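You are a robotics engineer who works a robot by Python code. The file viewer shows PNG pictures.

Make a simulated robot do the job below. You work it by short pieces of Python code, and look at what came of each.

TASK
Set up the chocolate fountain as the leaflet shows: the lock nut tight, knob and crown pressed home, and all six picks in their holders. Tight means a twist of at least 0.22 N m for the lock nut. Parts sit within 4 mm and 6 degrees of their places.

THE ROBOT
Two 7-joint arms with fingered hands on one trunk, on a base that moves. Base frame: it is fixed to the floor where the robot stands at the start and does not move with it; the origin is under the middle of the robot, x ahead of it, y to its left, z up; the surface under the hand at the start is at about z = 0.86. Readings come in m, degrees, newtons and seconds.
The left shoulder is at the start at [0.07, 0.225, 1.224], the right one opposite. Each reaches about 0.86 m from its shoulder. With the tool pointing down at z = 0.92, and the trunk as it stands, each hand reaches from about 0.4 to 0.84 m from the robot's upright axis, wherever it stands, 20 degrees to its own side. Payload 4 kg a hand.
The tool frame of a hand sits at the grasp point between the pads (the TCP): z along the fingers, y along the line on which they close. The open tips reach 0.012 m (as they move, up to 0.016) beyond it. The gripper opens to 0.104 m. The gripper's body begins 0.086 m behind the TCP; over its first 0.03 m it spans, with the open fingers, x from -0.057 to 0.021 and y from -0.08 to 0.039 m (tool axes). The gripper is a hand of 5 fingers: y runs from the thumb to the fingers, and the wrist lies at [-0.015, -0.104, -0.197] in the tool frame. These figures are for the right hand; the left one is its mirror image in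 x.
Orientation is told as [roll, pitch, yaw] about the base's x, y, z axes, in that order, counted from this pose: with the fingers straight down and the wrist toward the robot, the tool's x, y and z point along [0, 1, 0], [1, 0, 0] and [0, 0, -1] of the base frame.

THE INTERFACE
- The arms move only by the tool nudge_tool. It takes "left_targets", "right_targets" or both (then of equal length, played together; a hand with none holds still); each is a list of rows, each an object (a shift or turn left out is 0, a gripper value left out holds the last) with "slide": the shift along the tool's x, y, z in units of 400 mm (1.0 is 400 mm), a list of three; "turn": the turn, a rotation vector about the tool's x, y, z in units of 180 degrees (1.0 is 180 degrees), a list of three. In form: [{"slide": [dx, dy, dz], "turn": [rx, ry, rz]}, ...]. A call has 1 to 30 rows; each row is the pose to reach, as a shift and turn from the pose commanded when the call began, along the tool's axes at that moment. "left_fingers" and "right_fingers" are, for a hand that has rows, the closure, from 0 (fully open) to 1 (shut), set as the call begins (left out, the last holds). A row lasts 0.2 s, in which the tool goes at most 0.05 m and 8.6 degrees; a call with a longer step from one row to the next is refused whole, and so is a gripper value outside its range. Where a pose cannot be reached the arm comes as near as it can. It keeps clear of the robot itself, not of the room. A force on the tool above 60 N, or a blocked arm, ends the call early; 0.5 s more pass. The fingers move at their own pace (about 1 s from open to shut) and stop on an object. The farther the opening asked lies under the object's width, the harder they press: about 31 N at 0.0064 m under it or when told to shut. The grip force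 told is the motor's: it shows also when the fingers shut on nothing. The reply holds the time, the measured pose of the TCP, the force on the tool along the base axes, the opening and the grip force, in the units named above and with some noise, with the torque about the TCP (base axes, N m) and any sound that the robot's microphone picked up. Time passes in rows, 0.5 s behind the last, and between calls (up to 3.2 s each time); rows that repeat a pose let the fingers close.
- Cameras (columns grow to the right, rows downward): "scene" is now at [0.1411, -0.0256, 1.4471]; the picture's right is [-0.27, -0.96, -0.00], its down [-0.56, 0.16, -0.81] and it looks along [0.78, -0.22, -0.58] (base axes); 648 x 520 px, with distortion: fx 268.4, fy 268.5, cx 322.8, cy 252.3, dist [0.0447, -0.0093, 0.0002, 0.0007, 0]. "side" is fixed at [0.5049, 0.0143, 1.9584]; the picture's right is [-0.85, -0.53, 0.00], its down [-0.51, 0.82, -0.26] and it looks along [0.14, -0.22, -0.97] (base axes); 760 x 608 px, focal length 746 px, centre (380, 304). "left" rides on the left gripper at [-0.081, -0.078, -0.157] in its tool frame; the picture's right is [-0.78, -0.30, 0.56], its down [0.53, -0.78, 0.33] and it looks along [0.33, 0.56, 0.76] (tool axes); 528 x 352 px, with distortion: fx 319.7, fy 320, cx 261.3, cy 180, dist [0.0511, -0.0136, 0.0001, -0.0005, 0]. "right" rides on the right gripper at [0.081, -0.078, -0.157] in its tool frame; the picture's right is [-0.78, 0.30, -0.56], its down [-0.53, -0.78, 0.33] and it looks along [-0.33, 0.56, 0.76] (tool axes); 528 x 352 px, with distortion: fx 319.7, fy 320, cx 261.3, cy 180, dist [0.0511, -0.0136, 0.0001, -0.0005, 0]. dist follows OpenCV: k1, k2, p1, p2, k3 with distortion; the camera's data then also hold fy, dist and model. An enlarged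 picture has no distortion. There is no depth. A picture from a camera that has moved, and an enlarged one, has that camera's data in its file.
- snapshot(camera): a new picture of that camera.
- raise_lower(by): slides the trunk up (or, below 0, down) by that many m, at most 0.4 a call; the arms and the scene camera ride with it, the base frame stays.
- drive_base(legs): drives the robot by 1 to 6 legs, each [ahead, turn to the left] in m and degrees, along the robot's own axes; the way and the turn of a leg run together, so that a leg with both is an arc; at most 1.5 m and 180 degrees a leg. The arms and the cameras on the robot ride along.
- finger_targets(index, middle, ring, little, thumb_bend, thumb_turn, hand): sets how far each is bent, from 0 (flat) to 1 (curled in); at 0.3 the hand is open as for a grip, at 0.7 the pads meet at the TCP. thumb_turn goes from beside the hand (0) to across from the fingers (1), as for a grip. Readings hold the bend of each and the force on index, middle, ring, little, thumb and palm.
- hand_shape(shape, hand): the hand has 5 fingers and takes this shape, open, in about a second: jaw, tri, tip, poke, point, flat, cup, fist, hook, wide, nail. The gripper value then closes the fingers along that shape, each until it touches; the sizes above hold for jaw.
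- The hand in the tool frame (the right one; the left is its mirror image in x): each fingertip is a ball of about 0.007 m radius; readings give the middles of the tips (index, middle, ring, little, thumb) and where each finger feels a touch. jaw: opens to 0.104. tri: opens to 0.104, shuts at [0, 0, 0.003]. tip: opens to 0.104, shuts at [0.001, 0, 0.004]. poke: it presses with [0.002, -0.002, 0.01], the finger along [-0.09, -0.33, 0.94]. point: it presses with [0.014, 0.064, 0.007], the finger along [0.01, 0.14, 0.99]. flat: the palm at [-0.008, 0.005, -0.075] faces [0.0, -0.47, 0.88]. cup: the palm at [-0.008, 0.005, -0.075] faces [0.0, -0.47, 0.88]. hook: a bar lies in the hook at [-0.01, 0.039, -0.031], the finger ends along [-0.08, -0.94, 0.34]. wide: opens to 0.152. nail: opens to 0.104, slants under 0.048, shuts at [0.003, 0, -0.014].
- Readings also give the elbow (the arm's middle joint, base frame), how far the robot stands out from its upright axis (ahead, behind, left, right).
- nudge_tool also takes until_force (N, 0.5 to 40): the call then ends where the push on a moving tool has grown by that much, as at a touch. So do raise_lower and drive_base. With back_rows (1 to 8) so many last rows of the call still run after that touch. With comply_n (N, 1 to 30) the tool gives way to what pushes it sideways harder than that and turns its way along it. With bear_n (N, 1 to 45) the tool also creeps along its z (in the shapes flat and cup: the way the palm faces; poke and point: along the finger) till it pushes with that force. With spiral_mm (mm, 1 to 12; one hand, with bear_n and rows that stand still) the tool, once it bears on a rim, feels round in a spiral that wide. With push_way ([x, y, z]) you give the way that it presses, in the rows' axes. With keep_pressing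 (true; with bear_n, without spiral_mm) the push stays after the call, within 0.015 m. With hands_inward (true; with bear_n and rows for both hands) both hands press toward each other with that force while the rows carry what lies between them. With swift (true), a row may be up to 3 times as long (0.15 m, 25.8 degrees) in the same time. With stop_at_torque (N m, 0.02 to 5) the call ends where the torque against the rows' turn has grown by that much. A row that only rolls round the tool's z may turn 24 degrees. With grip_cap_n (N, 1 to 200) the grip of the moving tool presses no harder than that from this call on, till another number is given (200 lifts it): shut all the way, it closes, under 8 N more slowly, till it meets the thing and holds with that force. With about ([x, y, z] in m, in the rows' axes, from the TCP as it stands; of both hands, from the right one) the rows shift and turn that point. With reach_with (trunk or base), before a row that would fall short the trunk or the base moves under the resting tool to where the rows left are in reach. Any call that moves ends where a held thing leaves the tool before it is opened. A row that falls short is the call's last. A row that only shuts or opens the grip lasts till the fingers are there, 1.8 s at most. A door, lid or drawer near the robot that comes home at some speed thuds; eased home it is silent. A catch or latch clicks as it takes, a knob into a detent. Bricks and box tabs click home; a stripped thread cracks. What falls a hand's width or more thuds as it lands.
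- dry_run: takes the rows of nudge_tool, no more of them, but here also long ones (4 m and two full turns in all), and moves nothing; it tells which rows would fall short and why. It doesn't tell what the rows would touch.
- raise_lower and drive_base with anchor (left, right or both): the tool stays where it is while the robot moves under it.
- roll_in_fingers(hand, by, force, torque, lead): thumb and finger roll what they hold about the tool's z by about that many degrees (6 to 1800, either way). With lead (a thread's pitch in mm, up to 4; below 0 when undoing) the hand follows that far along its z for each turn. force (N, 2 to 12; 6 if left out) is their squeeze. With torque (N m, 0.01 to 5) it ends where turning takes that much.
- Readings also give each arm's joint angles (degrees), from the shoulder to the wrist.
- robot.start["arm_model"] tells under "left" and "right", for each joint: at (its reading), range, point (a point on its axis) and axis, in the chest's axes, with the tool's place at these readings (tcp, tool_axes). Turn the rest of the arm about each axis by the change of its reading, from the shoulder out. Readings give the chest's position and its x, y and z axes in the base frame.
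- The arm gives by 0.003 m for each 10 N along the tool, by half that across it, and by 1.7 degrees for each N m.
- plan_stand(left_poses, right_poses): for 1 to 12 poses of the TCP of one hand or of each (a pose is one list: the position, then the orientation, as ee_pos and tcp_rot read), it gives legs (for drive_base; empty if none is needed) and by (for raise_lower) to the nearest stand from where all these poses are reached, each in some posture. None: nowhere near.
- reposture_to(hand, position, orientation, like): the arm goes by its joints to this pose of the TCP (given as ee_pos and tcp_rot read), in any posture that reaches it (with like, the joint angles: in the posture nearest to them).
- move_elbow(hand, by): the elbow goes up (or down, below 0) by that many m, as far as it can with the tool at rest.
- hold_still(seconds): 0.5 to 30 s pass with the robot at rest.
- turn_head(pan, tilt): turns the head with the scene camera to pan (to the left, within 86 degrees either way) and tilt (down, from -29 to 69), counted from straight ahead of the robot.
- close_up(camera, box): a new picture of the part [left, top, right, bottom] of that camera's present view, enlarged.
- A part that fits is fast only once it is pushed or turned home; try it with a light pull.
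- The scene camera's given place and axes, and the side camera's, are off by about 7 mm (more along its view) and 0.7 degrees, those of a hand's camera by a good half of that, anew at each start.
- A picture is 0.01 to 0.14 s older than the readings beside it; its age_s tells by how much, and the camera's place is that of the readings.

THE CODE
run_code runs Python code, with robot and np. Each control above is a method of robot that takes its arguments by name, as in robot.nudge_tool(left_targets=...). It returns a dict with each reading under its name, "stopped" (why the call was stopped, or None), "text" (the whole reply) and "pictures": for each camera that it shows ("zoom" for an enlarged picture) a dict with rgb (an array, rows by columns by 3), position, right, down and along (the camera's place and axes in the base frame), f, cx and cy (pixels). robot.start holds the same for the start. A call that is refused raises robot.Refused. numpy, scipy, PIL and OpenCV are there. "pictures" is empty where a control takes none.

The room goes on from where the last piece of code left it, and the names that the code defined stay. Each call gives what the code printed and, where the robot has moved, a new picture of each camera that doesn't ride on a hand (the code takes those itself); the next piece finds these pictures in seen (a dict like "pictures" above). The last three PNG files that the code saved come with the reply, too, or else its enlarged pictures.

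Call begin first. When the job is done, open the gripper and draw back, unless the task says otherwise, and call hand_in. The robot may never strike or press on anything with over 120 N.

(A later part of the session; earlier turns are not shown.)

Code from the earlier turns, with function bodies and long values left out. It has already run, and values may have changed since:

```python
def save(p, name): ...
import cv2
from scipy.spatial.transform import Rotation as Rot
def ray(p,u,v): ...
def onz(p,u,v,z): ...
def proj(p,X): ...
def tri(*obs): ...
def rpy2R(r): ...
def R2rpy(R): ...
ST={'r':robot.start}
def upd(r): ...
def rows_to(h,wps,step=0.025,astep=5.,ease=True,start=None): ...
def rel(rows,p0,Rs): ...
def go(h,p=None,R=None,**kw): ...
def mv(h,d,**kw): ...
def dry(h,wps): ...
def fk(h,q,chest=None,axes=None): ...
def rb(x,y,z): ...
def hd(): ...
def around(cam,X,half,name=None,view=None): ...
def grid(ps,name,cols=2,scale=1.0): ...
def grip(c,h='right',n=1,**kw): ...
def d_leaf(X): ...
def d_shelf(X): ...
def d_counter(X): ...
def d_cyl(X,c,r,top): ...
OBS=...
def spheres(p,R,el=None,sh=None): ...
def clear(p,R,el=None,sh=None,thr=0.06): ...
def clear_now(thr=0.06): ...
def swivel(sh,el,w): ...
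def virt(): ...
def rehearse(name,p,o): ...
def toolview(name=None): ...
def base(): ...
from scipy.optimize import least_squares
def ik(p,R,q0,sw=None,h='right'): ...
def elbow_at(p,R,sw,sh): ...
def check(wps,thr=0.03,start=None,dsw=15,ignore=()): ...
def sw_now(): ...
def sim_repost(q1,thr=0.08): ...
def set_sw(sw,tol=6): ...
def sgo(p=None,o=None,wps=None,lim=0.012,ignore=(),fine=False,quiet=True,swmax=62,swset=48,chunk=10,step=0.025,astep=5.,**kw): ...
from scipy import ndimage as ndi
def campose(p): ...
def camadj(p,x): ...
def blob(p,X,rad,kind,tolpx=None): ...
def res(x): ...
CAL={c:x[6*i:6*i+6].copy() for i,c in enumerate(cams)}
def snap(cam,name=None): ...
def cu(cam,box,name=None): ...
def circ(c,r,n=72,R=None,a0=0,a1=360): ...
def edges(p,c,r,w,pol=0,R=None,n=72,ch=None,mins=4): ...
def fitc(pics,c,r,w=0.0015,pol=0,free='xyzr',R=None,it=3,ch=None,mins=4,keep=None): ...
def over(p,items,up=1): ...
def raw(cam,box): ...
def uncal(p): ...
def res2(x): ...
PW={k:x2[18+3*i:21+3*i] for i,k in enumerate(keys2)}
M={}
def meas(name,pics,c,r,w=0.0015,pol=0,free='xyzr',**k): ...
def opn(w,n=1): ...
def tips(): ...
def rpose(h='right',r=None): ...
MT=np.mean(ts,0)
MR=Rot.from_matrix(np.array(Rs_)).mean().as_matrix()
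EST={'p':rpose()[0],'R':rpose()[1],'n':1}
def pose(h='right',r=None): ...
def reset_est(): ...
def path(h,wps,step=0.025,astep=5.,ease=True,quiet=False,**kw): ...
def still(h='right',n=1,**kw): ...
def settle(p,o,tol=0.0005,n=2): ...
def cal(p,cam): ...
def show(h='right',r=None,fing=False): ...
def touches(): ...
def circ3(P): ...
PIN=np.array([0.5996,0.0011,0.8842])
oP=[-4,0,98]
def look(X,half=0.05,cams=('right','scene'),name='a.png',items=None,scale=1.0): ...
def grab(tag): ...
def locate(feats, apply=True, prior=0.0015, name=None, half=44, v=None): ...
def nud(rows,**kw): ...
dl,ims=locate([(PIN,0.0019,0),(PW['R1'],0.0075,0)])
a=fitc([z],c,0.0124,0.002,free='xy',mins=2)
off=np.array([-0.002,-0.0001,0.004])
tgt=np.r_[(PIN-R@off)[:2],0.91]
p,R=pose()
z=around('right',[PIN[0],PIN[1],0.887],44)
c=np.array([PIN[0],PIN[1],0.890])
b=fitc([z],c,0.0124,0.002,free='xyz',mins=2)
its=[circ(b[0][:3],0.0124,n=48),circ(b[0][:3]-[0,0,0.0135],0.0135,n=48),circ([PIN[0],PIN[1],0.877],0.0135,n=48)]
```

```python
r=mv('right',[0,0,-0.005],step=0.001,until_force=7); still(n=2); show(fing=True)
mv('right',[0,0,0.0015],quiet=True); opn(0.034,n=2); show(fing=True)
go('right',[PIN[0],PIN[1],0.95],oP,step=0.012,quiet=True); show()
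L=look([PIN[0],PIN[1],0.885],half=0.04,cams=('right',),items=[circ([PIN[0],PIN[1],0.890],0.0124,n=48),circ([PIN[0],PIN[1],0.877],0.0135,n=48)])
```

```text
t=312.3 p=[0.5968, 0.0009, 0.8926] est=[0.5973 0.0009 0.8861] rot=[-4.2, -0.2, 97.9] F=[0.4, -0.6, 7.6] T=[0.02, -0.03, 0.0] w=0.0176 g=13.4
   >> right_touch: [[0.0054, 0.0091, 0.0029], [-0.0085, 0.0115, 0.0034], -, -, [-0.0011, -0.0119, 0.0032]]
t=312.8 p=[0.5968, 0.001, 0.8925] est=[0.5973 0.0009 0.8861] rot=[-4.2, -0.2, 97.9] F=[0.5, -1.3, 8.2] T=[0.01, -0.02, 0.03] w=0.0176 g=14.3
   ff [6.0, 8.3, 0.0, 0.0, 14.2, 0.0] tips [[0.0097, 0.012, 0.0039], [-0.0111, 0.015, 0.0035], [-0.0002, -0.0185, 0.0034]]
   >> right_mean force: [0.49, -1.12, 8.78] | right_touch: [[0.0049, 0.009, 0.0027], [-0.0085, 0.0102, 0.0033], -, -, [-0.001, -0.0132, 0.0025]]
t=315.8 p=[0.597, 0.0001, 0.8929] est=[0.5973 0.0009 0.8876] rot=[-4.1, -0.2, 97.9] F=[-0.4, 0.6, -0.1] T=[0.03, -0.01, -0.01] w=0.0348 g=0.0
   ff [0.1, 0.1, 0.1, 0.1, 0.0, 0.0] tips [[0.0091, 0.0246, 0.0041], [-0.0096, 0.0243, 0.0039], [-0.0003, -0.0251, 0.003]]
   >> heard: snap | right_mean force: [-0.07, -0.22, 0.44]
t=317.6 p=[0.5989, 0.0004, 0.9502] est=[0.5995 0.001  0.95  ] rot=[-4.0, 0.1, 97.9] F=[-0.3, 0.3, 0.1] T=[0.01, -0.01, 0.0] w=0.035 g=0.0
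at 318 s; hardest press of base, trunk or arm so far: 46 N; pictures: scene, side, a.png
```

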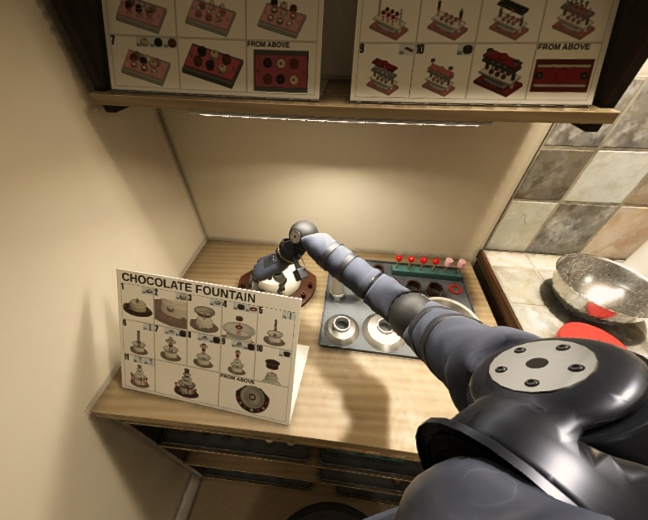

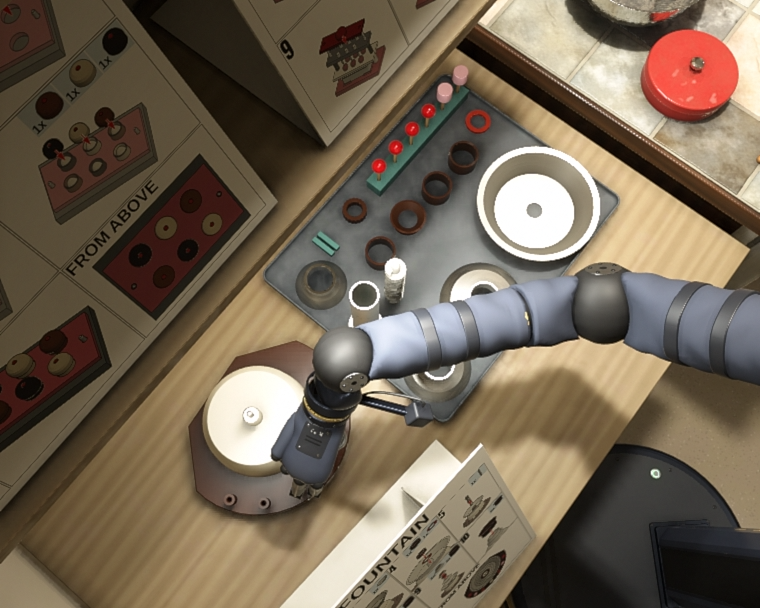

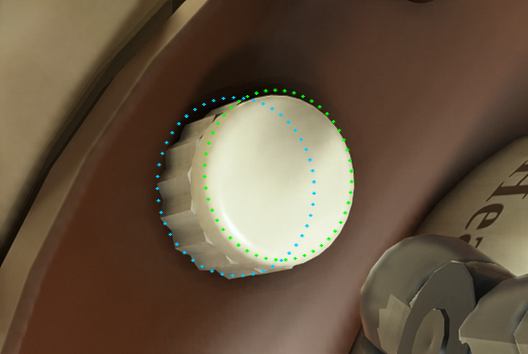

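```python
r=upd(robot.hand_shape(shape='poke',hand='right')); print(r['right_fingertips'])
R=rpy2R(oP); t=np.array([PIN[0],PIN[1],0.891])-R@np.array([0.002,-0.002,0.01]); print(t)
go('right',t+[0,0,0.012],oP,step=0.012,quiet=True)
r=go('right',t-[0,0,0.004],oP,step=0.002,until_force=3); show(fing=True)
for i in range(6):
    r=mv('right',[0,0,-0.002],step=0.001,quiet=True,until_force=20); still(n=2); show()
    if ST['r']['right_mean force'][2]>18: break
go('right',[PIN[0],PIN[1],0.95],oP,step=0.012); 
L=look([PIN[0],PIN[1],0.885],half=0.04,cams=('right',),items=[circ([PIN[0],PIN[1],0.890],0.0124,n=48),circ([PIN[0],PIN[1],0.877],0.0135,n=48)])
```

```text
[[0.0011, 0.0061, 0.0049], [-0.0087, -0.0028, -0.0415], [-0.0243, -0.0069, -0.0534], [-0.0393, -0.0086, -0.0559], [0.0115, 0.0002, -0.0383]]
[0.6006 0.0033 0.9011]
t=322.6 p=[0.6005, 0.0029, 0.9076] est=[0.6006 0.0032 0.9076] rot=[-4.0, 0.1, 97.9] F=[-0.3, -0.4, 2.1] T=[-0.02, 0.02, -0.04] w=0.0001 g=0.2
   >> stopped in row 8 (right hand): the force on the tool changed by as much as was asked; the commanded pose now lies on the row's line, as far along as the tool got | right_touch: [[0.0051, 0.0034, 0.0116], -, -, -, -]
t=322.6 p=[0.6005, 0.0029, 0.9076] est=[0.6006 0.0032 0.9076] rot=[-4.0, 0.1, 97.9] F=[-0.3, -0.4, 2.1] T=[-0.02, 0.02, -0.04] w=0.0001 g=0.2
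   ff [1.6, 0.0, 0.0, 0.1, 0.0, 0.1] tips [[0.0025, 0.0005, 0.0027], [-0.009, -0.0039, -0.0472], [0.0055, -0.0044, -0.0412]]
   >> stopped in row 8 (right hand): the force on the tool changed by as much as was asked; the commanded pose now lies on the row's line, as far along as the tool got | right_touch: [[0.0051, 0.0034, 0.0116], -, -, -, -]
t=324.3 p=[0.6002, 0.003, 0.9063] est=[0.6005 0.0032 0.9059] rot=[-4.0, 0.0, 97.9] F=[-0.7, -0.8, 3.8] T=[0.01, -0.01, 0.0] w=0.0001 g=0.1
   >> right_mean force: [-0.2, -0.36, 3.72] | right_touch: [[0.0057, 0.0026, 0.0108], -, -, -, -]
t=325.7 p=[0.6001, 0.003, 0.9068] est=[0.6005 0.0032 0.9039] rot=[-4.0, -0.1, 97.8] F=[0.3, -2.5, 8.0] T=[-0.03, 0.06, 0.01] w=0.0001 g=0.1
   >> right_mean force: [-0.01, -1.69, 7.29] | right_touch: [[0.0047, 0.0027, 0.0106], -, -, -, -]
t=327.1 p=[0.6003, 0.0028, 0.9064] est=[0.6005 0.0032 0.9019] rot=[-3.9, -0.2, 98.0] F=[-2.4, -1.6, 10.4] T=[-0.02, 0.09, 0.02] w=0.0001 g=0.1
   >> right_mean force: [-1.99, -1.8, 9.85] | right_touch: [[0.005, 0.0035, 0.01], -, -, -, -]
t=328.8 p=[0.6001, 0.0034, 0.9067] est=[0.6005 0.0032 0.8999] rot=[-4.1, -0.2, 97.9] F=[-0.6, -3.1, 13.9] T=[-0.03, 0.08, 0.01] w=0.0001 g=0.1
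   >> right_mean force: [-0.58, -2.63, 13.28] | right_touch: [[0.0043, 0.0031, 0.0107], -, -, -, -]
t=330.5 p=[0.6001, 0.0034, 0.9068] est=[0.6005 0.0032 0.8979] rot=[-4.1, -0.3, 97.9] F=[-0.6, -2.6, 17.3] T=[0.01, 0.09, 0.01] w=0.0001 g=0.1
   >> right_mean force: [-0.77, -3.28, 16.48] | right_touch: [[0.0042, 0.0031, 0.0106], -, -, -, -]
t=332.5 p=[0.6005, 0.0067, 0.9067] est=[0.6005 0.0032 0.8959] rot=[-4.2, -0.5, 97.8] F=[1.1, 2.7, 16.6] T=[-0.01, 0.1, 0.03] w=0.0001 g=0.1
   >> right_mean force: [-0.21, 0.19, 17.83] | right_touch: [[0.005, -0.0007, 0.0098], -, -, -, -]
t=334.2 p=[0.6004, 0.0014, 0.9484] est=[0.5997 0.0011 0.9498] rot=[-3.9, 0.1, 97.9] F=[0.3, 0.8, 0.2] T=[0.01, -0.01, 0.06] w=0.0001 g=0.0
at 334 s; hardest press of base, trunk or arm so far: 46 N; pictures: scene, side, a.png
```

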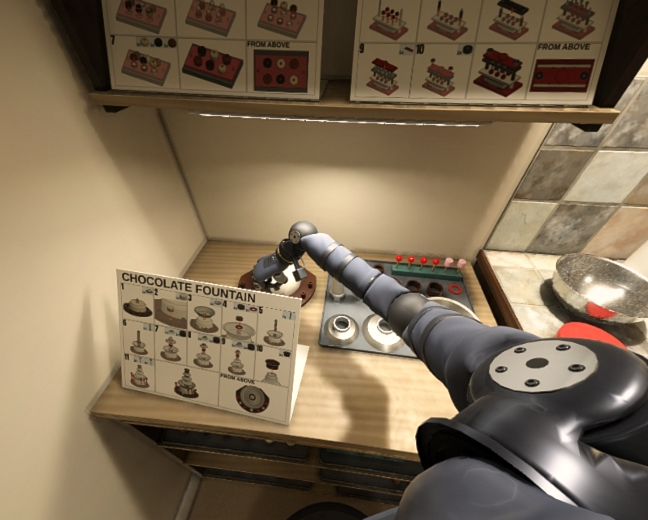

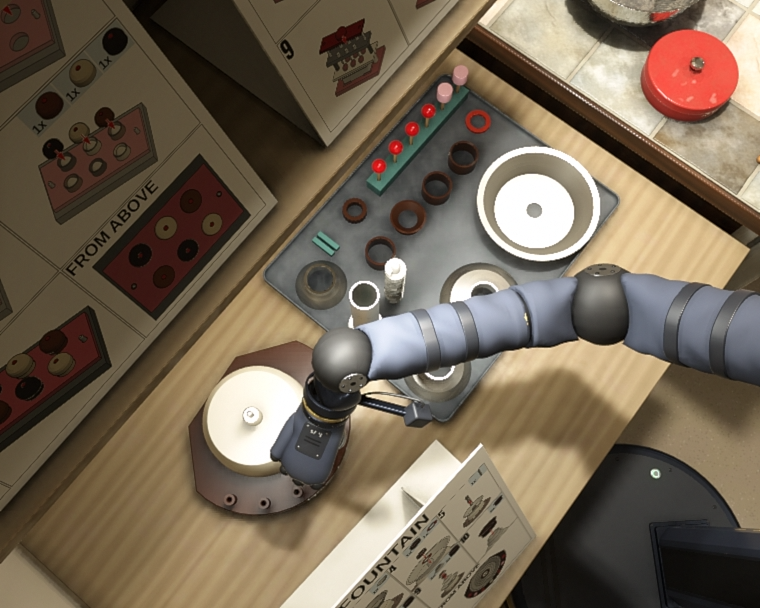

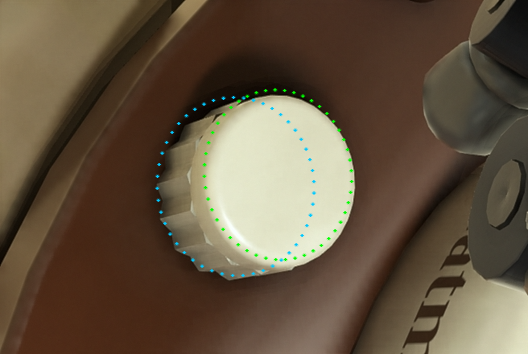

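```python
DZ=np.array([0,0,0.003]); MT=MT+np.array([0,0,-0.003])
def cal(p,cam):
    if p.get('cal'): return p
    if cam=='right':
        q=dict(p); pp,R=pose(); q['position']=pp+R@MT; q['right'],q['down'],q['along']=(R@MR).T
    else: q=camadj(p,CAL[cam]); q['position']=q['position']+DZ
    q['cal']=cam; return q
PW={k:v+DZ for k,v in PW.items()}; M={k:v+np.r_[DZ,0] for k,v in M.items()}; TRAY=0.8645
for k in OBS: OBS[k]=(OBS[k][0],OBS[k][1],OBS[k][2]+0.003)
sgo(wps=[([0.60,-0.02,1.0],oP),([0.60,-0.10,1.10],[-4,0,90]),([0.58,-0.30,1.11],[0,0,45]),([0.54,-0.46,1.06],[0,-10,10])],ignore=('housing',)); print(sw_now(),ST['r']['right_joint angles'])
za2=cu('side',[170,325,390,525],'a.png')
def base_check(z=None):
    z=z or cu('side',[170,325,390,525]); out={}
    for k in ['R3','R2','R1','L1','L2','L3']:
        a=fitc([z],PW[k],0.0075,0.003,free='xy',mins=1.5); out[k]=a
    print({k:((a[0][:2]-PW[k][:2])*1000).round(1).tolist()+[a[2]] for k,a in out.items()}); return out
base_check(za2); print('knob',fitc([za2],[*PIN[:2],0.894],0.0124,0.002,free='xy'))
S1=snap('side'); print('tray edge',[onz(S1,*uv,0.868) for uv in [(450,418),(616,207)]],tri((cu('side',[560,160,660,240]),0,0),(S1,560,160))[1])
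BW=M['bowl floor'][:2]
for psi in (-30,-15,0,15):
  for beta in (36,45):
    o=[0,-beta,psi]; d=np.array([np.cos(np.radians(psi)),np.sin(np.radians(psi))]); p=np.r_[BW-0.079*d,TRAY+0.025]
    q,e=ik(p,rpy2R(o),[-30,40,30,110,40,-70,0],sw=45); _,_,pts,_=fk('right',q); print(psi,beta,q.round(0),round(e,4),pts[3],clear(p,rpy2R(o),pts[3],pts[1],0.04))
```

```text
39.95578725584169 [-28.9, 25.6, 60.1, 125.2, 47.4, -74.7, -2.3]
{'R3': [-0.1, -0.0, 72], 'R2': [-0.1, 0.0, 72], 'R1': [-0.1, 0.0, 72], 'L1': [-0.1, 0.0, 72], 'L2': [-0.0, -0.0, 72], 'L3': [-0.1, 0.0, 72]}
knob (array([0.6   , 0.0008, 0.894 , 0.0124]), 0.15, 69)
tray edge [array([ 0.4772, -0.1491,  0.868 ]), array([ 0.4212, -0.5735,  0.868 ])] [0. 0.]
-30 36 [-41.   0.  22. 114. -66. -42.  93.] 0.0 [-0.0086 -0.4389  1.0855] {'counter': (0.037, 'thumbbase'), 'bowl': (0.014, 'ringf')}
-30 45 [-41.  -1.  20. 108. -86. -44. 111.] 0.0 [-0.0082 -0.4319  1.0821] {'counter': (0.025, 'thumbbase'), 'bowl': (0.012, 'ringf')}
-15 36 [-37. -14.  45. 112.  -2.  -4.  20.] 0.0 [-0.0329 -0.3662  1.0774] {'counter': (0.037, 'thumbbase'), 'bowl': (0.014, 'ringf')}
-15 45 [-35. -16.  46. 106.   6.  11.   9.] 0.0 [-0.031  -0.3502  1.0735] {'counter': (0.025, 'thumbbase'), 'bowl': (0.012, 'ringf')}
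0 36 [-32. -13.  61. 105. -84.  28.  99.] 0.0 [-0.0117 -0.3639  1.0634] {'counter': (0.037, 'thumbbase'), 'bowl': (0.014, 'ringf')}
0 45 [-30. -14.  62.  99. -59.  33.  73.] 0.0 [-0.0068 -0.3512  1.0586] {'counter': (0.025, 'thumbbase'), 'bowl': (0.012, 'ringf')}
15 36 [-30.  -4.  68.  95. -77.  49.  92.] 0.0 [ 0.0206 -0.404   1.0561] {'counter': (0.037, 'thumbbase'), 'bowl': (0.014, 'ringf')}
15 45 [-29.  -4.  69.  88. -63.  53.  78.] 0.0 [ 0.0266 -0.3967  1.0513] {'counter': (0.013, 'wrist'), 'bowl': (0.012, 'ringf')}
at 343 s; hardest press of base, trunk or arm so far: 46 N; pictures: scene, side, a.png
```

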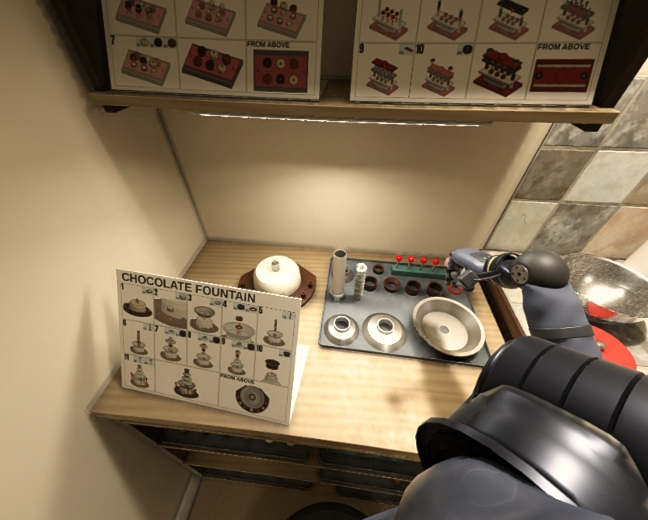

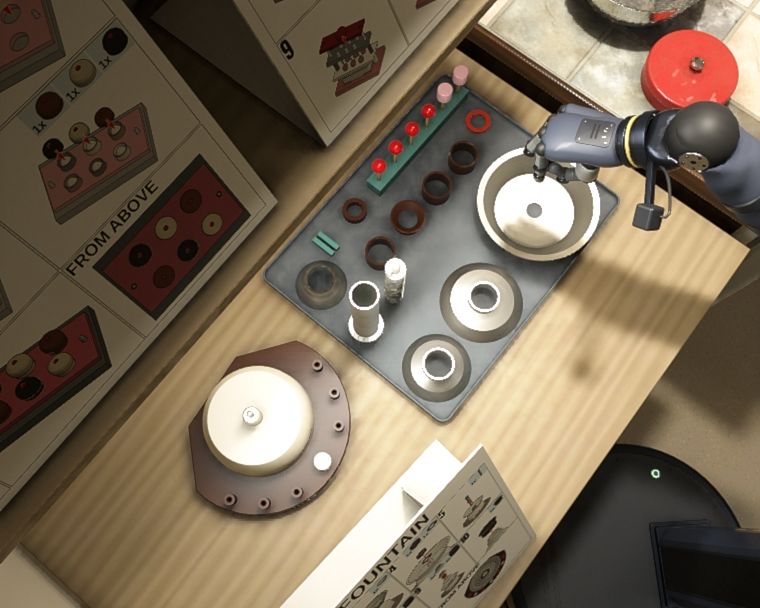

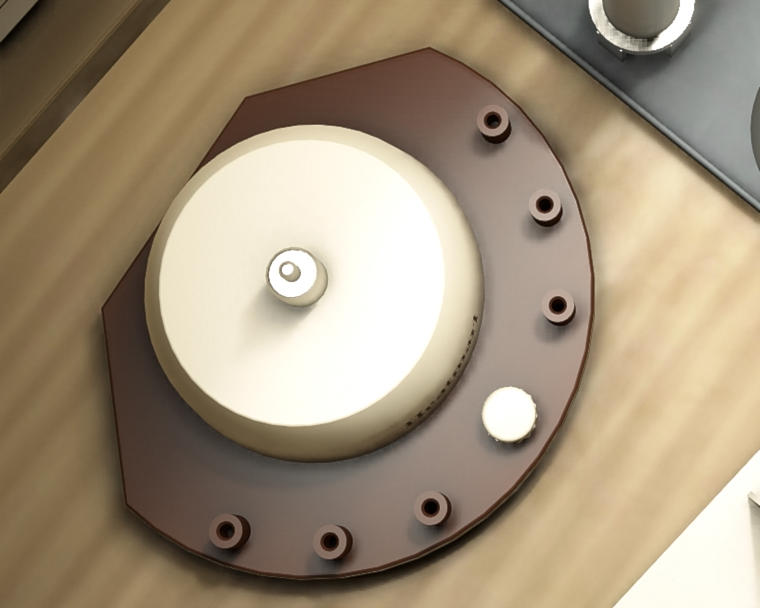

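```python
print([onz(S1,*uv,0.875) for uv in [(478,34),(620,126),(757,216)]], 'lid',onz(S1,690,75,0.91))
upd(robot.hand_shape(shape='jaw',hand='right')); opn(0.04)
psi,beta=10,40; oB=[0,-beta,psi]; RB=rpy2R(oB); dB=np.array([np.cos(np.radians(psi)),np.sin(np.radians(psi))])
GB=np.r_[BW-0.0795*dB,TRAY+0.025]; print(GB)
pre=GB-RB[:,2]*0.04
print(dry('right',[([0.48,-0.50,1.02],[0,-25,10]),(pre+[0,0,0.04],oB),(pre,oB),(GB,oB)])['text'])
for p,o in [([0.50,-0.49,1.03],[0,-20,10]),([0.46,-0.51,1.0],[0,-30,10]),(pre+[0,0,0.04],oB)]:
    sgo(p,o,swmax=120,ignore=('bowl',)); print(sw_now(),ST['r']['right_joint angles'],ST['r']['right_elbow'],clear_now())
```

```text
[array([ 0.7605, -0.7265,  0.875 ]), array([ 0.4802, -0.6993,  0.875 ]), array([ 0.2269, -0.6729,  0.875 ])] lid [ 0.4266 -0.8166  0.91  ]
[ 0.4501 -0.5138  0.8895]
every row is in reach
right fingertips at the last pose, as now bent (base frame): [[0.472, -0.504, 0.903], [0.476, -0.521, 0.904], [0.477, -0.538, 0.906], [0.473, -0.553, 0.918], [0.433, -0.517, 0.871]]
42.62636420442701 [-35.4, 10.3, 65.9, 125.2, 57.4, -57.8, -20.2] [0.0505, -0.4829, 1.0759] {}
49.626151872263975 [-40.2, -1.4, 67.1, 120.5, 78.1, -43.4, -45.8] [-0.0107, -0.4435, 1.0832] {}
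57.59005946755137 [-41.9, -8.5, 64.8, 110.2, 110.6, -38.7, -83.0] [-0.0392, -0.4146, 1.0917] {}
at 350 s; hardest press of base, trunk or arm so far: 46 N; pictures: scene, side
```

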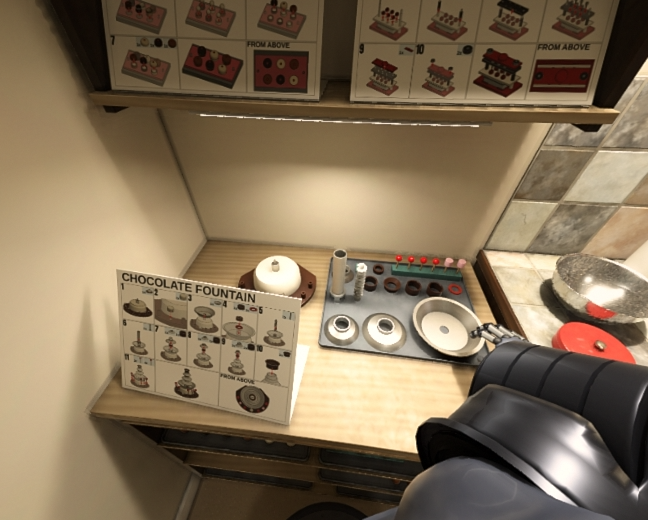

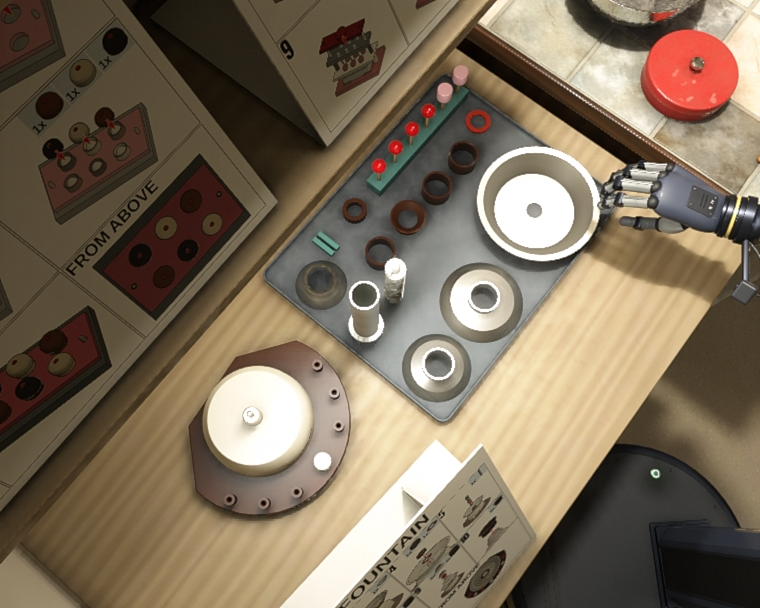

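```python
def d_counter(X):
    dx=np.maximum(0.28+0.1125*X[:,1]-X[:,0],0); d1=np.hypot(dx,np.maximum(X[:,2]-0.863,0))
    d2=np.sqrt(np.maximum(0.11-X[:,0],0)**2+np.maximum(X[:,1]+0.635+0.10*(X[:,0]-0.12),0)**2+np.maximum(X[:,2]-0.885,0)**2)
    return np.minimum(d1,d2)
OBS['pan']=([0.6,-0.98],0.16,1.02); OBS['lid']=([0.427,-0.817],0.08,0.94)
GB=np.r_[BW-0.074*dB,TRAY+0.024]; opn(0.032)
go('right',GB-RB[:,2]*0.045+[0,0,0.01],oB,step=0.012,quiet=True); go('right',GB-RB[:,2]*0.04,oB,step=0.012); print(ST['r']['right_joint angles'],clear_now())
r=go('right',GB-RB[:,2]*0.009,oB,step=0.004,until_force=2); show(fing=True)
rim=[circ([*BW,0.9005],0.094,n=200),circ([*BW,0.9],0.0848,n=200)]
L=look(GB,half=0.06,cams=('right','side'),items=rim)
```

```text
t=352.5 p=[0.4317, -0.5166, 0.9188] est=[ 0.4304 -0.5172  0.9191] rot=[-0.1, -40.2, 10.0] F=[-0.8, -0.8, -1.4] T=[-0.03, 0.03, 0.01] w=0.0311 g=0.1
[-41.9, -5.9, 59.2, 102.4, 120.5, -36.0, -95.9] {'bowl': (0.046, 'ringf')}
t=355.2 p=[0.4486, -0.5146, 0.8988] est=[ 0.4476 -0.5142  0.898 ] rot=[-0.1, -40.2, 10.0] F=[1.1, -0.5, 1.0] T=[-0.01, -0.02, -0.01] w=0.0318 g=0.0
   >> stopped in row 11 (right hand): the force on the tool changed by as much as was asked; the commanded pose now lies on the row's line, as far along as the tool got | right_touch: [-, -, -, -, [0.0039, -0.028, 0.0095]]
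t=355.2 p=[0.4486, -0.5146, 0.8988] est=[ 0.4476 -0.5142  0.898 ] rot=[-0.1, -40.2, 10.0] F=[1.1, -0.5, 1.0] T=[-0.01, -0.02, -0.01] w=0.0318 g=0.0
   ff [0.0, 0.0, 0.1, 0.0, 1.2, 0.1] tips [[0.0061, 0.0228, 0.0043], [-0.0106, 0.0231, 0.0042], [-0.027, 0.0227, 0.001], [-0.0421, 0.026, -0.0128], [0.0001, -0.0229, 0.0025]]
   >> stopped in row 11 (right hand): the force on the tool changed by as much as was asked; the commanded pose now lies on the row's line, as far along as the tool got | right_touch: [-, -, -, -, [0.0039, -0.028, 0.0095]]
at 355 s; hardest press of base, trunk or arm so far: 46 N; pictures: scene, side, a.png
```

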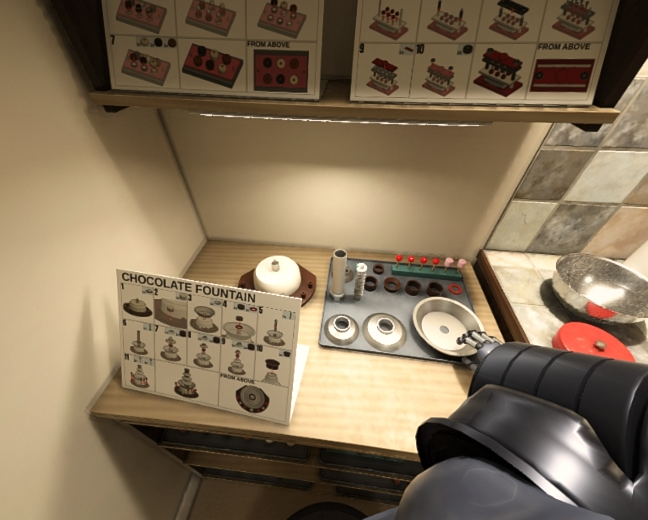

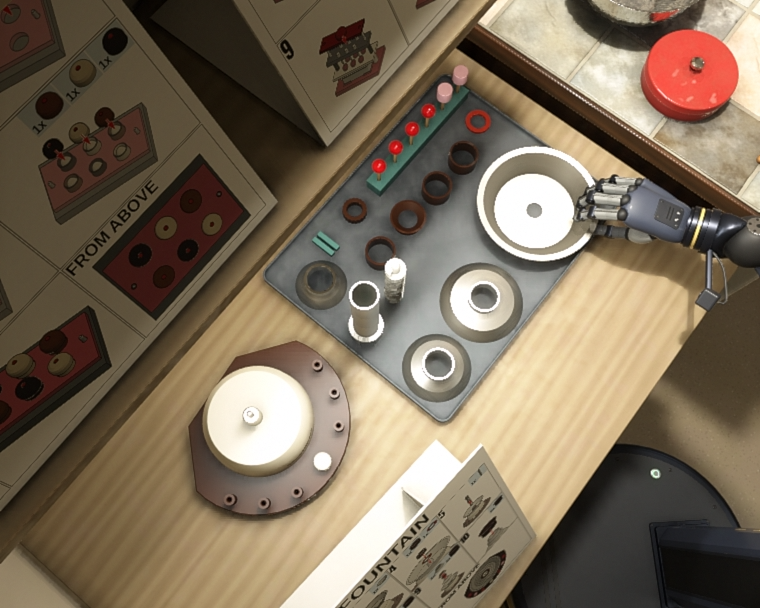

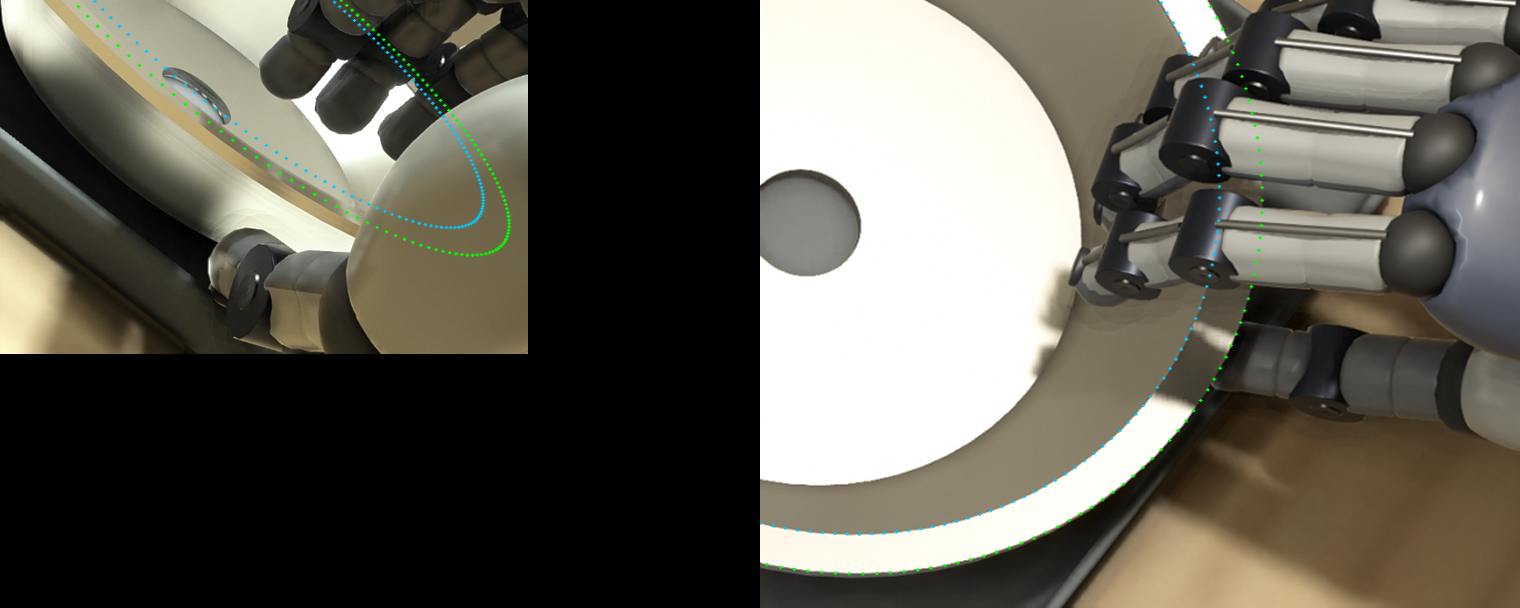

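```python
mv('right',[0,0,0.0012],quiet=True); opn(0.017); show(fing=True)
r=go('right',GB,oB,step=0.003,until_force=2); show(fing=True)
L=look(GB,half=0.06,cams=('right','side'),items=rim)
```

```text
t=357.0 p=[0.4475, -0.5158, 0.901] est=[ 0.4476 -0.5144  0.8996] rot=[0.0, -40.2, 9.9] F=[0.8, -0.3, 0.4] T=[0.02, -0.03, 0.03] w=0.0192 g=0.1
   ff [0.0, 0.0, 0.0, 0.0, 0.1, 0.0] tips [[0.0062, 0.0146, 0.0038], [-0.0101, 0.0155, 0.0043], [-0.0271, 0.0158, 0.0012], [-0.0428, 0.0176, -0.0125], [-0.0001, -0.0154, 0.0026]]
   >> right_mean force: [-0.2, 0.18, 0.24]
t=358.7 p=[0.4562, -0.5139, 0.8887] est=[ 0.4556 -0.513   0.8885] rot=[-0.1, -40.1, 10.0] F=[0.1, -0.6, 0.7] T=[-0.03, 0.03, -0.02] w=0.0192 g=0.1
   >> right_touch: [-, -, -, -, [0.0008, -0.0279, -0.0034]]
t=358.7 p=[0.4562, -0.5139, 0.8887] est=[ 0.4556 -0.513   0.8885] rot=[-0.1, -40.1, 10.0] F=[0.1, -0.6, 0.7] T=[-0.03, 0.03, -0.02] w=0.0192 g=0.1
   ff [0.1, 0.0, 0.1, 0.0, 0.7, 0.0] tips [[0.0064, 0.0151, 0.0042], [-0.0101, 0.0155, 0.0043], [-0.0271, 0.0158, 0.0012], [-0.0428, 0.0176, -0.0125], [-0.0002, -0.0161, 0.0027]]
   >> right_touch: [-, -, -, -, [0.0008, -0.0279, -0.0034]]
at 359 s; hardest press of base, trunk or arm so far: 46 N; pictures: scene, side, a.png
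```

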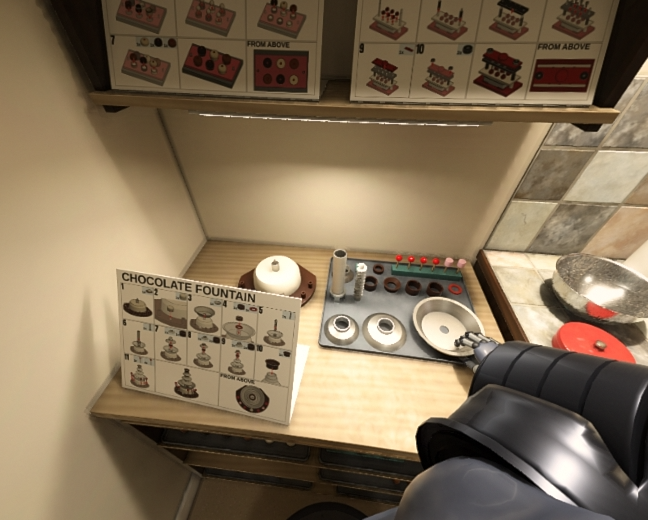

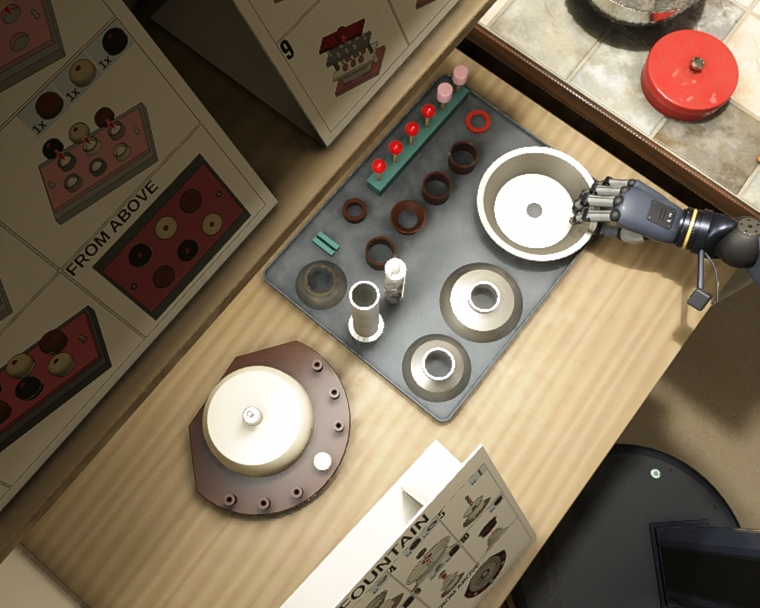

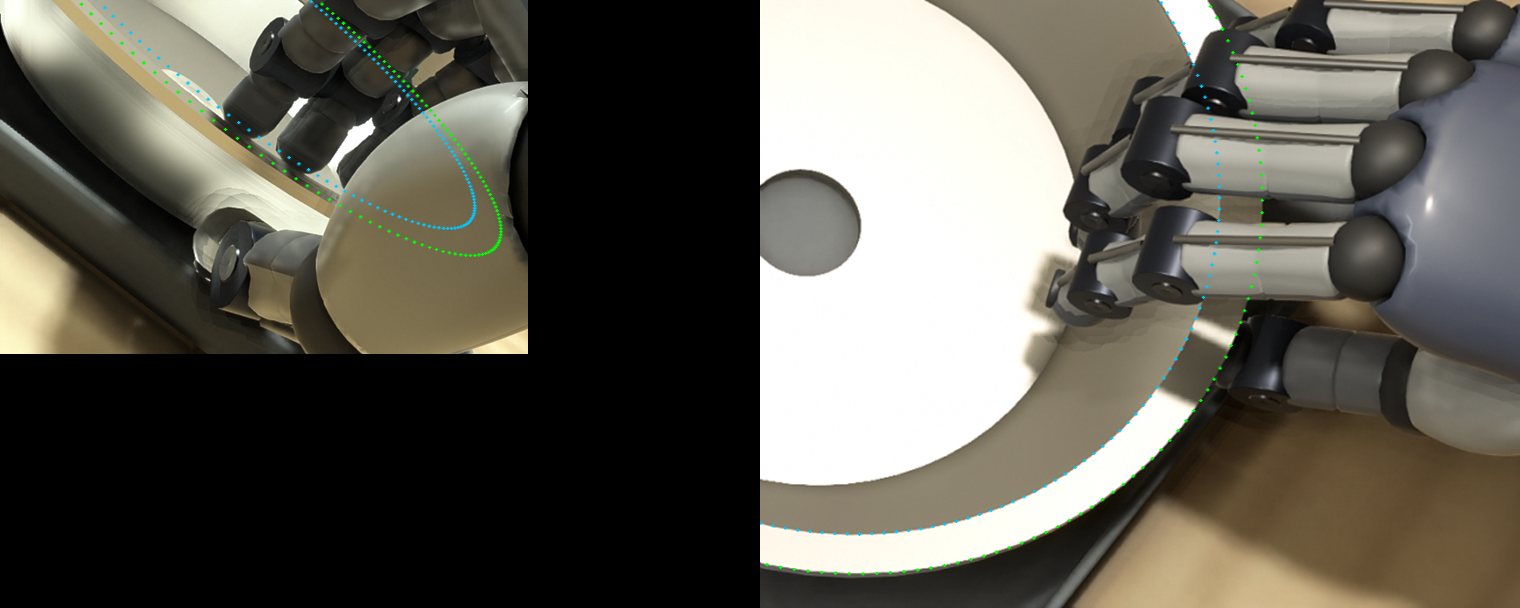

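```python
def fit_body(pics,c,Rm,circles,w=0.002,it=4,tilt=True,mins=2,prior_tilt=None):
    # circles: (height above c along the body's axis, radius, polarity); fits centre and tilt
    c=np.array(c,float); Rm=np.array(Rm,float)
    for k in range(it):
        O=[];D=[];H=[];RR=[]
        for p in pics:
            for h,r,pol in circles:
                e,ok=edges(p,c+Rm[:,2]*h,r,max(w*(0.6**k),0.0005),pol,Rm,n=90,mins=mins)
                for q in e: o,d=ray(p,*q); O.append(o);D.append(d);H.append(h);RR.append(r)
        O,D,H,RR=map(np.array,(O,D,H,RR))
        def f(y):
            n=(Rot.from_rotvec([y[3],y[4],0]).as_matrix()@Rm)[:,2] if tilt else Rm[:,2]; C=c+y[:3]+H[:,None]*n
            t=((C-O)@n)/(D@n); e=(np.linalg.norm(O+D*t[:,None]-C,axis=1)-RR)*1000
            return np.r_[e,y[3:5]*(prior_tilt or 0.5)]
        s=least_squares(f,np.zeros(5),loss='cauchy',f_scale=max(0.2,w*400*(0.6**k)),x_scale=[0.001]*3+[0.02]*2); c=c+s.x[:3]
        if tilt: Rm=Rot.from_rotvec([s.x[3],s.x[4],0]).as_matrix()@Rm
    e=np.abs(s.fun[:-2]); return c,Rm,round(float(np.median(e)),2),int((e<0.35).sum()),len(e)
def tiltof(Rm): return np.degrees(Rm[:2,2]).round(2)
BOWL=[(0.0318,0.094,0),(0.0309,0.0848,0),(0,0.0624,0),(0,0.0129,0)]
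def body_items(c,Rm,circles,n=72): return [circ(c+Rm[:,2]*h,r,n=n,R=Rm) for h,r,_ in circles]
def meas_body(c,Rm,circles,half,cams=('side','scene'),w=0.003,name='a.png',**k):
    L=look(c,half=half,cams=cams,name=None); out=fit_body(list(L.values()),c,Rm,circles,w=w,**k)
    print('body',out[0],'tilt',tiltof(out[1]),out[2:])
    if name: grid([over(p,body_items(out[0],out[1],circles)) for p in L.values()],name,cols=len(L),scale=1 if len(L)<3 else 0.7)
    return out[0],out[1]
r=grip(1.0,n=4,grip_cap_n=28); show(fing=True)
cb,Rb=meas_body(np.r_[BW,0.8688],np.eye(3),BOWL,0.13)
mv('right',[0,0,0.012],step=0.003,quiet=True); still(n=3); show(fing=True)
L=look(cb,half=0.13,cams=('side','scene'),name='b.png',items=body_items(cb+[0,0,0.012],Rb,BOWL))
```

```text
t=360.3 p=[0.4567, -0.5137, 0.8892] est=[ 0.4556 -0.513   0.8885] rot=[-0.4, -39.7, 10.4] F=[1.1, -0.1, 0.6] T=[-0.19, -0.08, 0.0] w=0.0001 g=28.3
   ff [13.2, 7.0, 3.8, 2.8, 24.0, 0.1] tips [[0.0048, 0.0036, 0.0027], [-0.0094, 0.0039, 0.0025], [-0.0277, 0.0061, 0.0001], [-0.0421, 0.0079, -0.0134], [0.0012, -0.0071, 0.0019]]
   >> right_mean force: [0.29, 0.43, 0.5] | right_touch: [[0.0067, 0.0007, 0.0025], [-0.0097, -0.0015, 0.0034], [-0.0294, 0.0003, -0.0004], [-0.0425, 0.0053, -0.0081], [0.0001, -0.0043, 0.0034]]
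body [ 0.5295 -0.5017  0.8701] tilt [-1.71  2.44] (0.32, 158, 297)
t=362.6 p=[0.4554, -0.5134, 0.8998] est=[ 0.4556 -0.513   0.9004] rot=[-0.1, -39.6, 10.2] F=[-0.6, 0.6, -1.4] T=[-0.06, 0.01, 0.04] w=0.0001 g=28.0
   ff [14.9, 6.3, 3.2, 1.2, 25.6, 0.1] tips [[0.0064, 0.0057, 0.0038], [-0.009, 0.0033, 0.0043], [-0.0278, 0.0038, 0.0001], [-0.0416, 0.0055, -0.0124], [0.0012, -0.0074, 0.0023]]
   >> right_mean force: [-0.17, 0.29, -1.54] | right_touch: [[0.0075, 0.0004, 0.0029], [-0.0095, -0.0007, 0.003], [-0.0282, -0.001, 0.0005], [-0.0407, 0.002, -0.009], [0.0001, -0.0044, 0.0036]]
at 363 s; hardest press of base, trunk or arm so far: 46 N; pictures: scene, side, a.png, b.png
```

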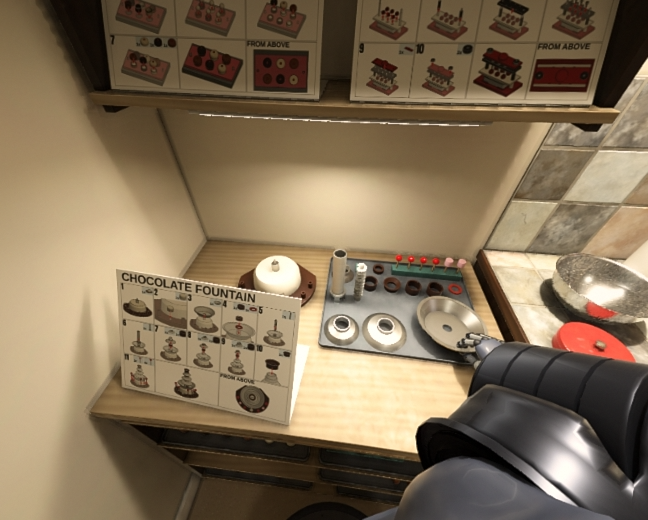

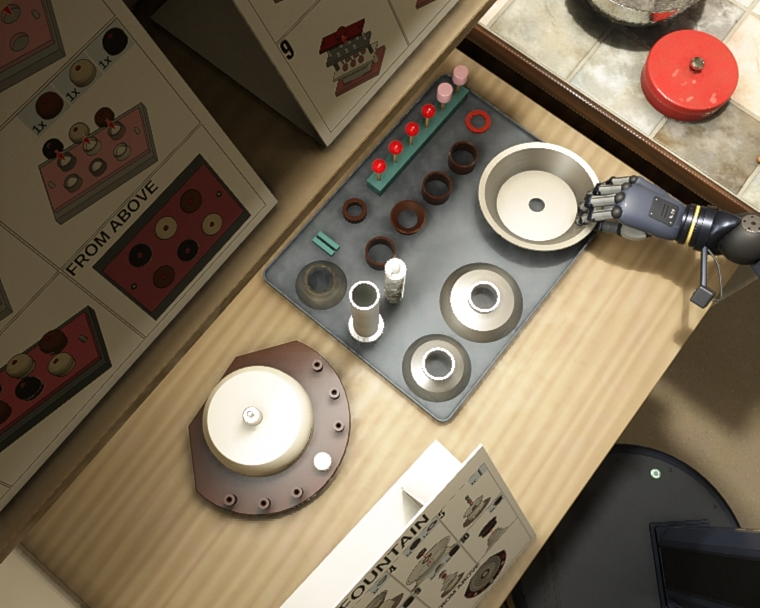

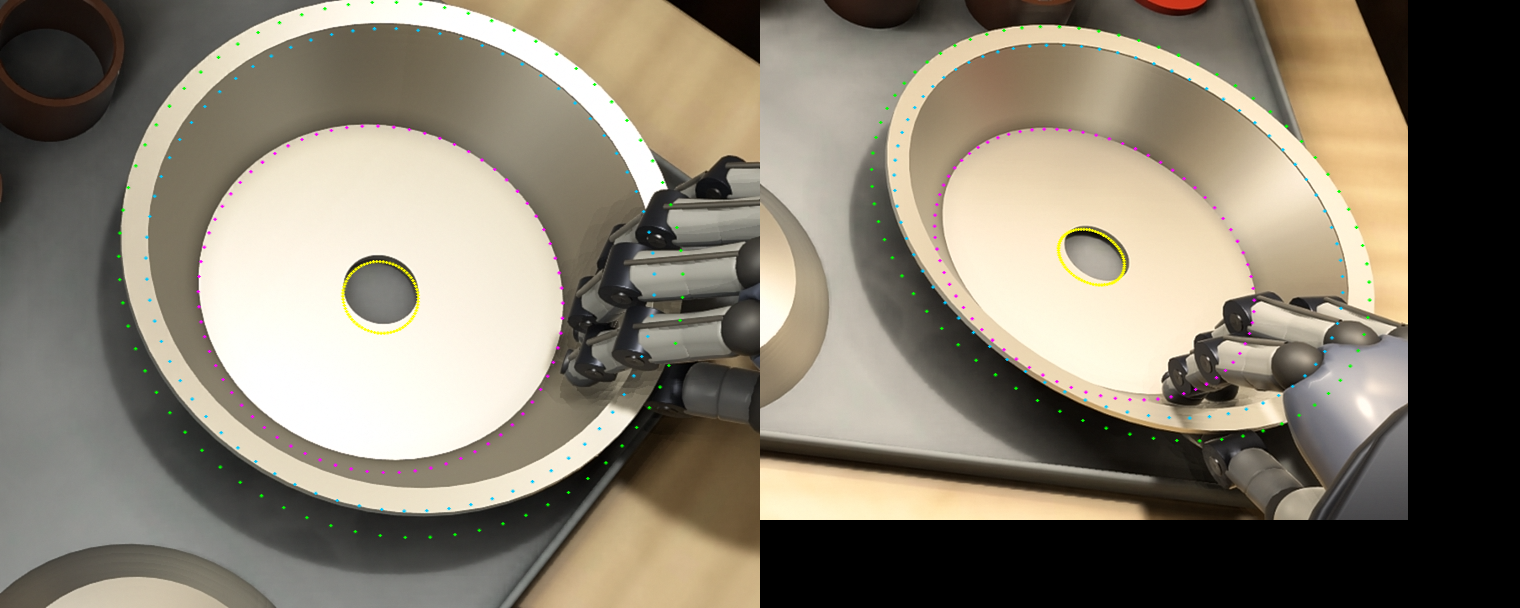

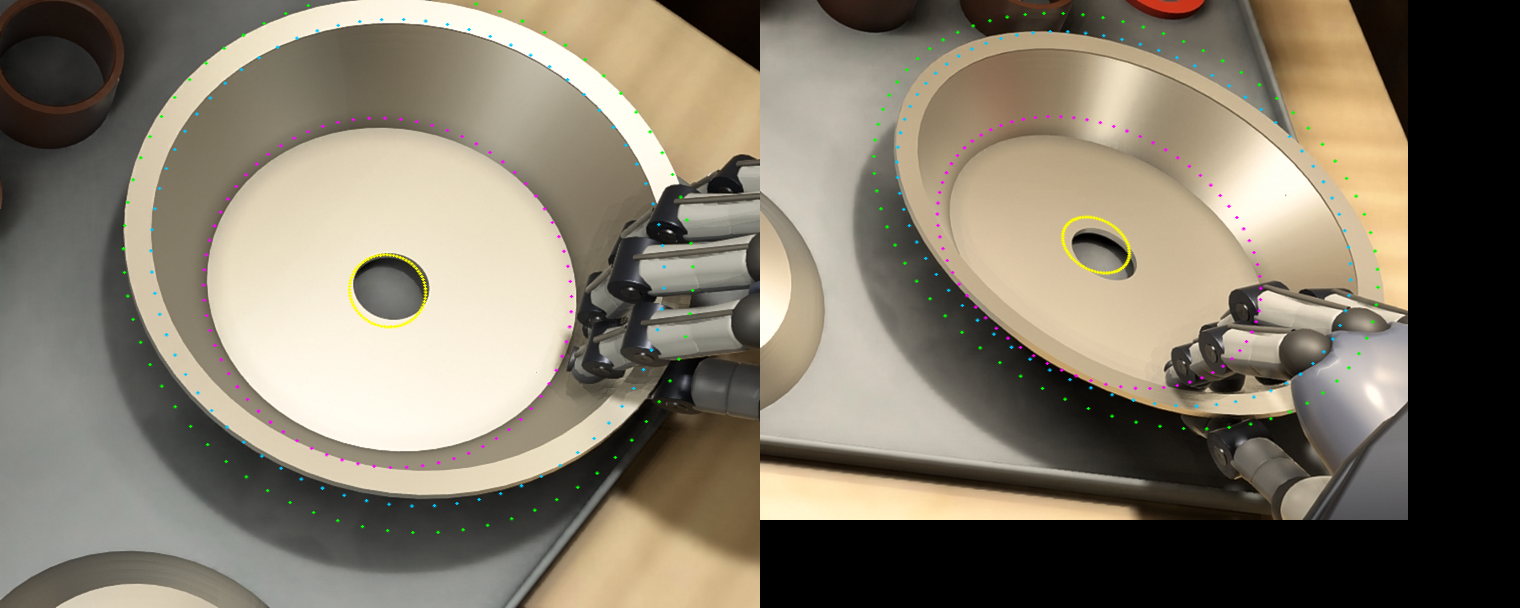

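```python
from scipy.optimize import differential_evolution
def fproj(p,X):
    X=X-p['position']; z=X@p['along']; return np.stack([p['f']*(X@p['right'])/z+p['cx'],p.get('fy',p['f'])*(X@p['down'])/z+p['cy']],-1)
def coarse(pics,c,Rm,circles,dp=0.015,da=15,seed=0,trunc=6,lo=15,hi=45):
    DT=[]
    for p in pics:
        im=cv2.GaussianBlur(p['rgb'].astype(np.uint8),(0,0),1.0); e=cv2.Canny(im,lo,hi,L2gradient=True)
        DT.append(cv2.distanceTransform(255-e,cv2.DIST_L2,5))
    B=np.vstack([circ([0,0,h],r,n=int(np.clip(r*900,24,70))) for h,r,_ in circles])@np.array(Rm).T
    def cost(Y):
        Y=Y.T; Rs=Rot.from_rotvec(np.c_[Y[:,3:5],np.zeros(len(Y))]).as_matrix(); X=np.einsum('kij,nj->kni',Rs,B)+(c+Y[:,:3])[:,None]; tot=0
        for p,dt in zip(pics,DT):
            u=fproj(p,X); d=ndi.map_coordinates(dt,[u[...,1],u[...,0]],order=1,cval=trunc*0.7); tot=tot+np.minimum(d,trunc).mean(1)
        return tot
    a=np.radians(max(da,0.01)); best=None
    for sd in range(3):
        s=differential_evolution(cost,[(-dp,dp)]*3+[(-a,a)]*2,vectorized=True,updating='deferred',popsize=40,maxiter=120,seed=seed+sd,polish=False,tol=1e-3,strategy='randtobest1bin')
        if best is None or s.fun<best.fun: best=s
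    y=best.x; return c+y[:3],Rot.from_rotvec([y[3],y[4],0]).as_matrix()@Rm,best.fun
def meas_body(c,Rm,circles,half,cams=('side','scene'),dp=0.012,da=12,name='a.png',w=0.0012,**k):
    L=look(c,half=half,cams=cams,name=None); P=list(L.values())
    if dp: c,Rm,f=coarse(P,np.array(c,float),Rm,circles,dp,da)
    out=fit_body(P,c,Rm,circles,w=w,**k)
    print('body',out[0],'tilt',tiltof(out[1]),out[2:])
    if name: grid([over(p,body_items(out[0],out[1],circles)) for p in P],name,cols=len(L),scale=0.85 if len(L)<3 else 0.7)
    ST['L']=L
    return out[0],out[1]
c1,R1,f=coarse(list(L.values()),cb+[0,0,0.008],np.eye(3),BOWL,0.015,20); print(c1,tiltof(R1),f)
mv('right',[0,0,0.02],step=0.004,quiet=True); still(n=3); show(fing=True)
cb,Rb=meas_body(c1+[0,0,0.018],R1,BOWL,0.13)
```

```text
[ 0.5294 -0.5069  0.8757] [ 4.53 -4.51] 1.522741675376892
t=364.9 p=[0.4549, -0.5131, 0.9211] est=[ 0.4555 -0.513   0.9205] rot=[-0.1, -39.8, 10.1] F=[-0.1, -0.1, -1.4] T=[0.0, 0.09, -0.02] w=0.0001 g=28.0
   ff [20.4, 6.1, 2.9, 1.0, 29.3, 0.0] tips [[0.0069, 0.0058, 0.0039], [-0.009, 0.0033, 0.0043], [-0.027, 0.0031, 0.0003], [-0.0405, 0.0035, -0.0132], [0.0012, -0.0074, 0.0023]]
   >> right_mean force: [0.02, -0.28, -2.09] | right_touch: [[0.0077, 0.003, 0.0026], [-0.0087, -0.001, 0.0021], [-0.0276, -0.0017, -0.0005], [-0.0411, 0.0003, -0.0096], [0.0015, -0.0029, 0.0026]]
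body [ 0.5249 -0.5102  0.8843] tilt [13.   -6.09] (0.1, 552, 631)
at 365 s; hardest press of base, trunk or arm so far: 46 N; pictures: scene, side, a.png
```

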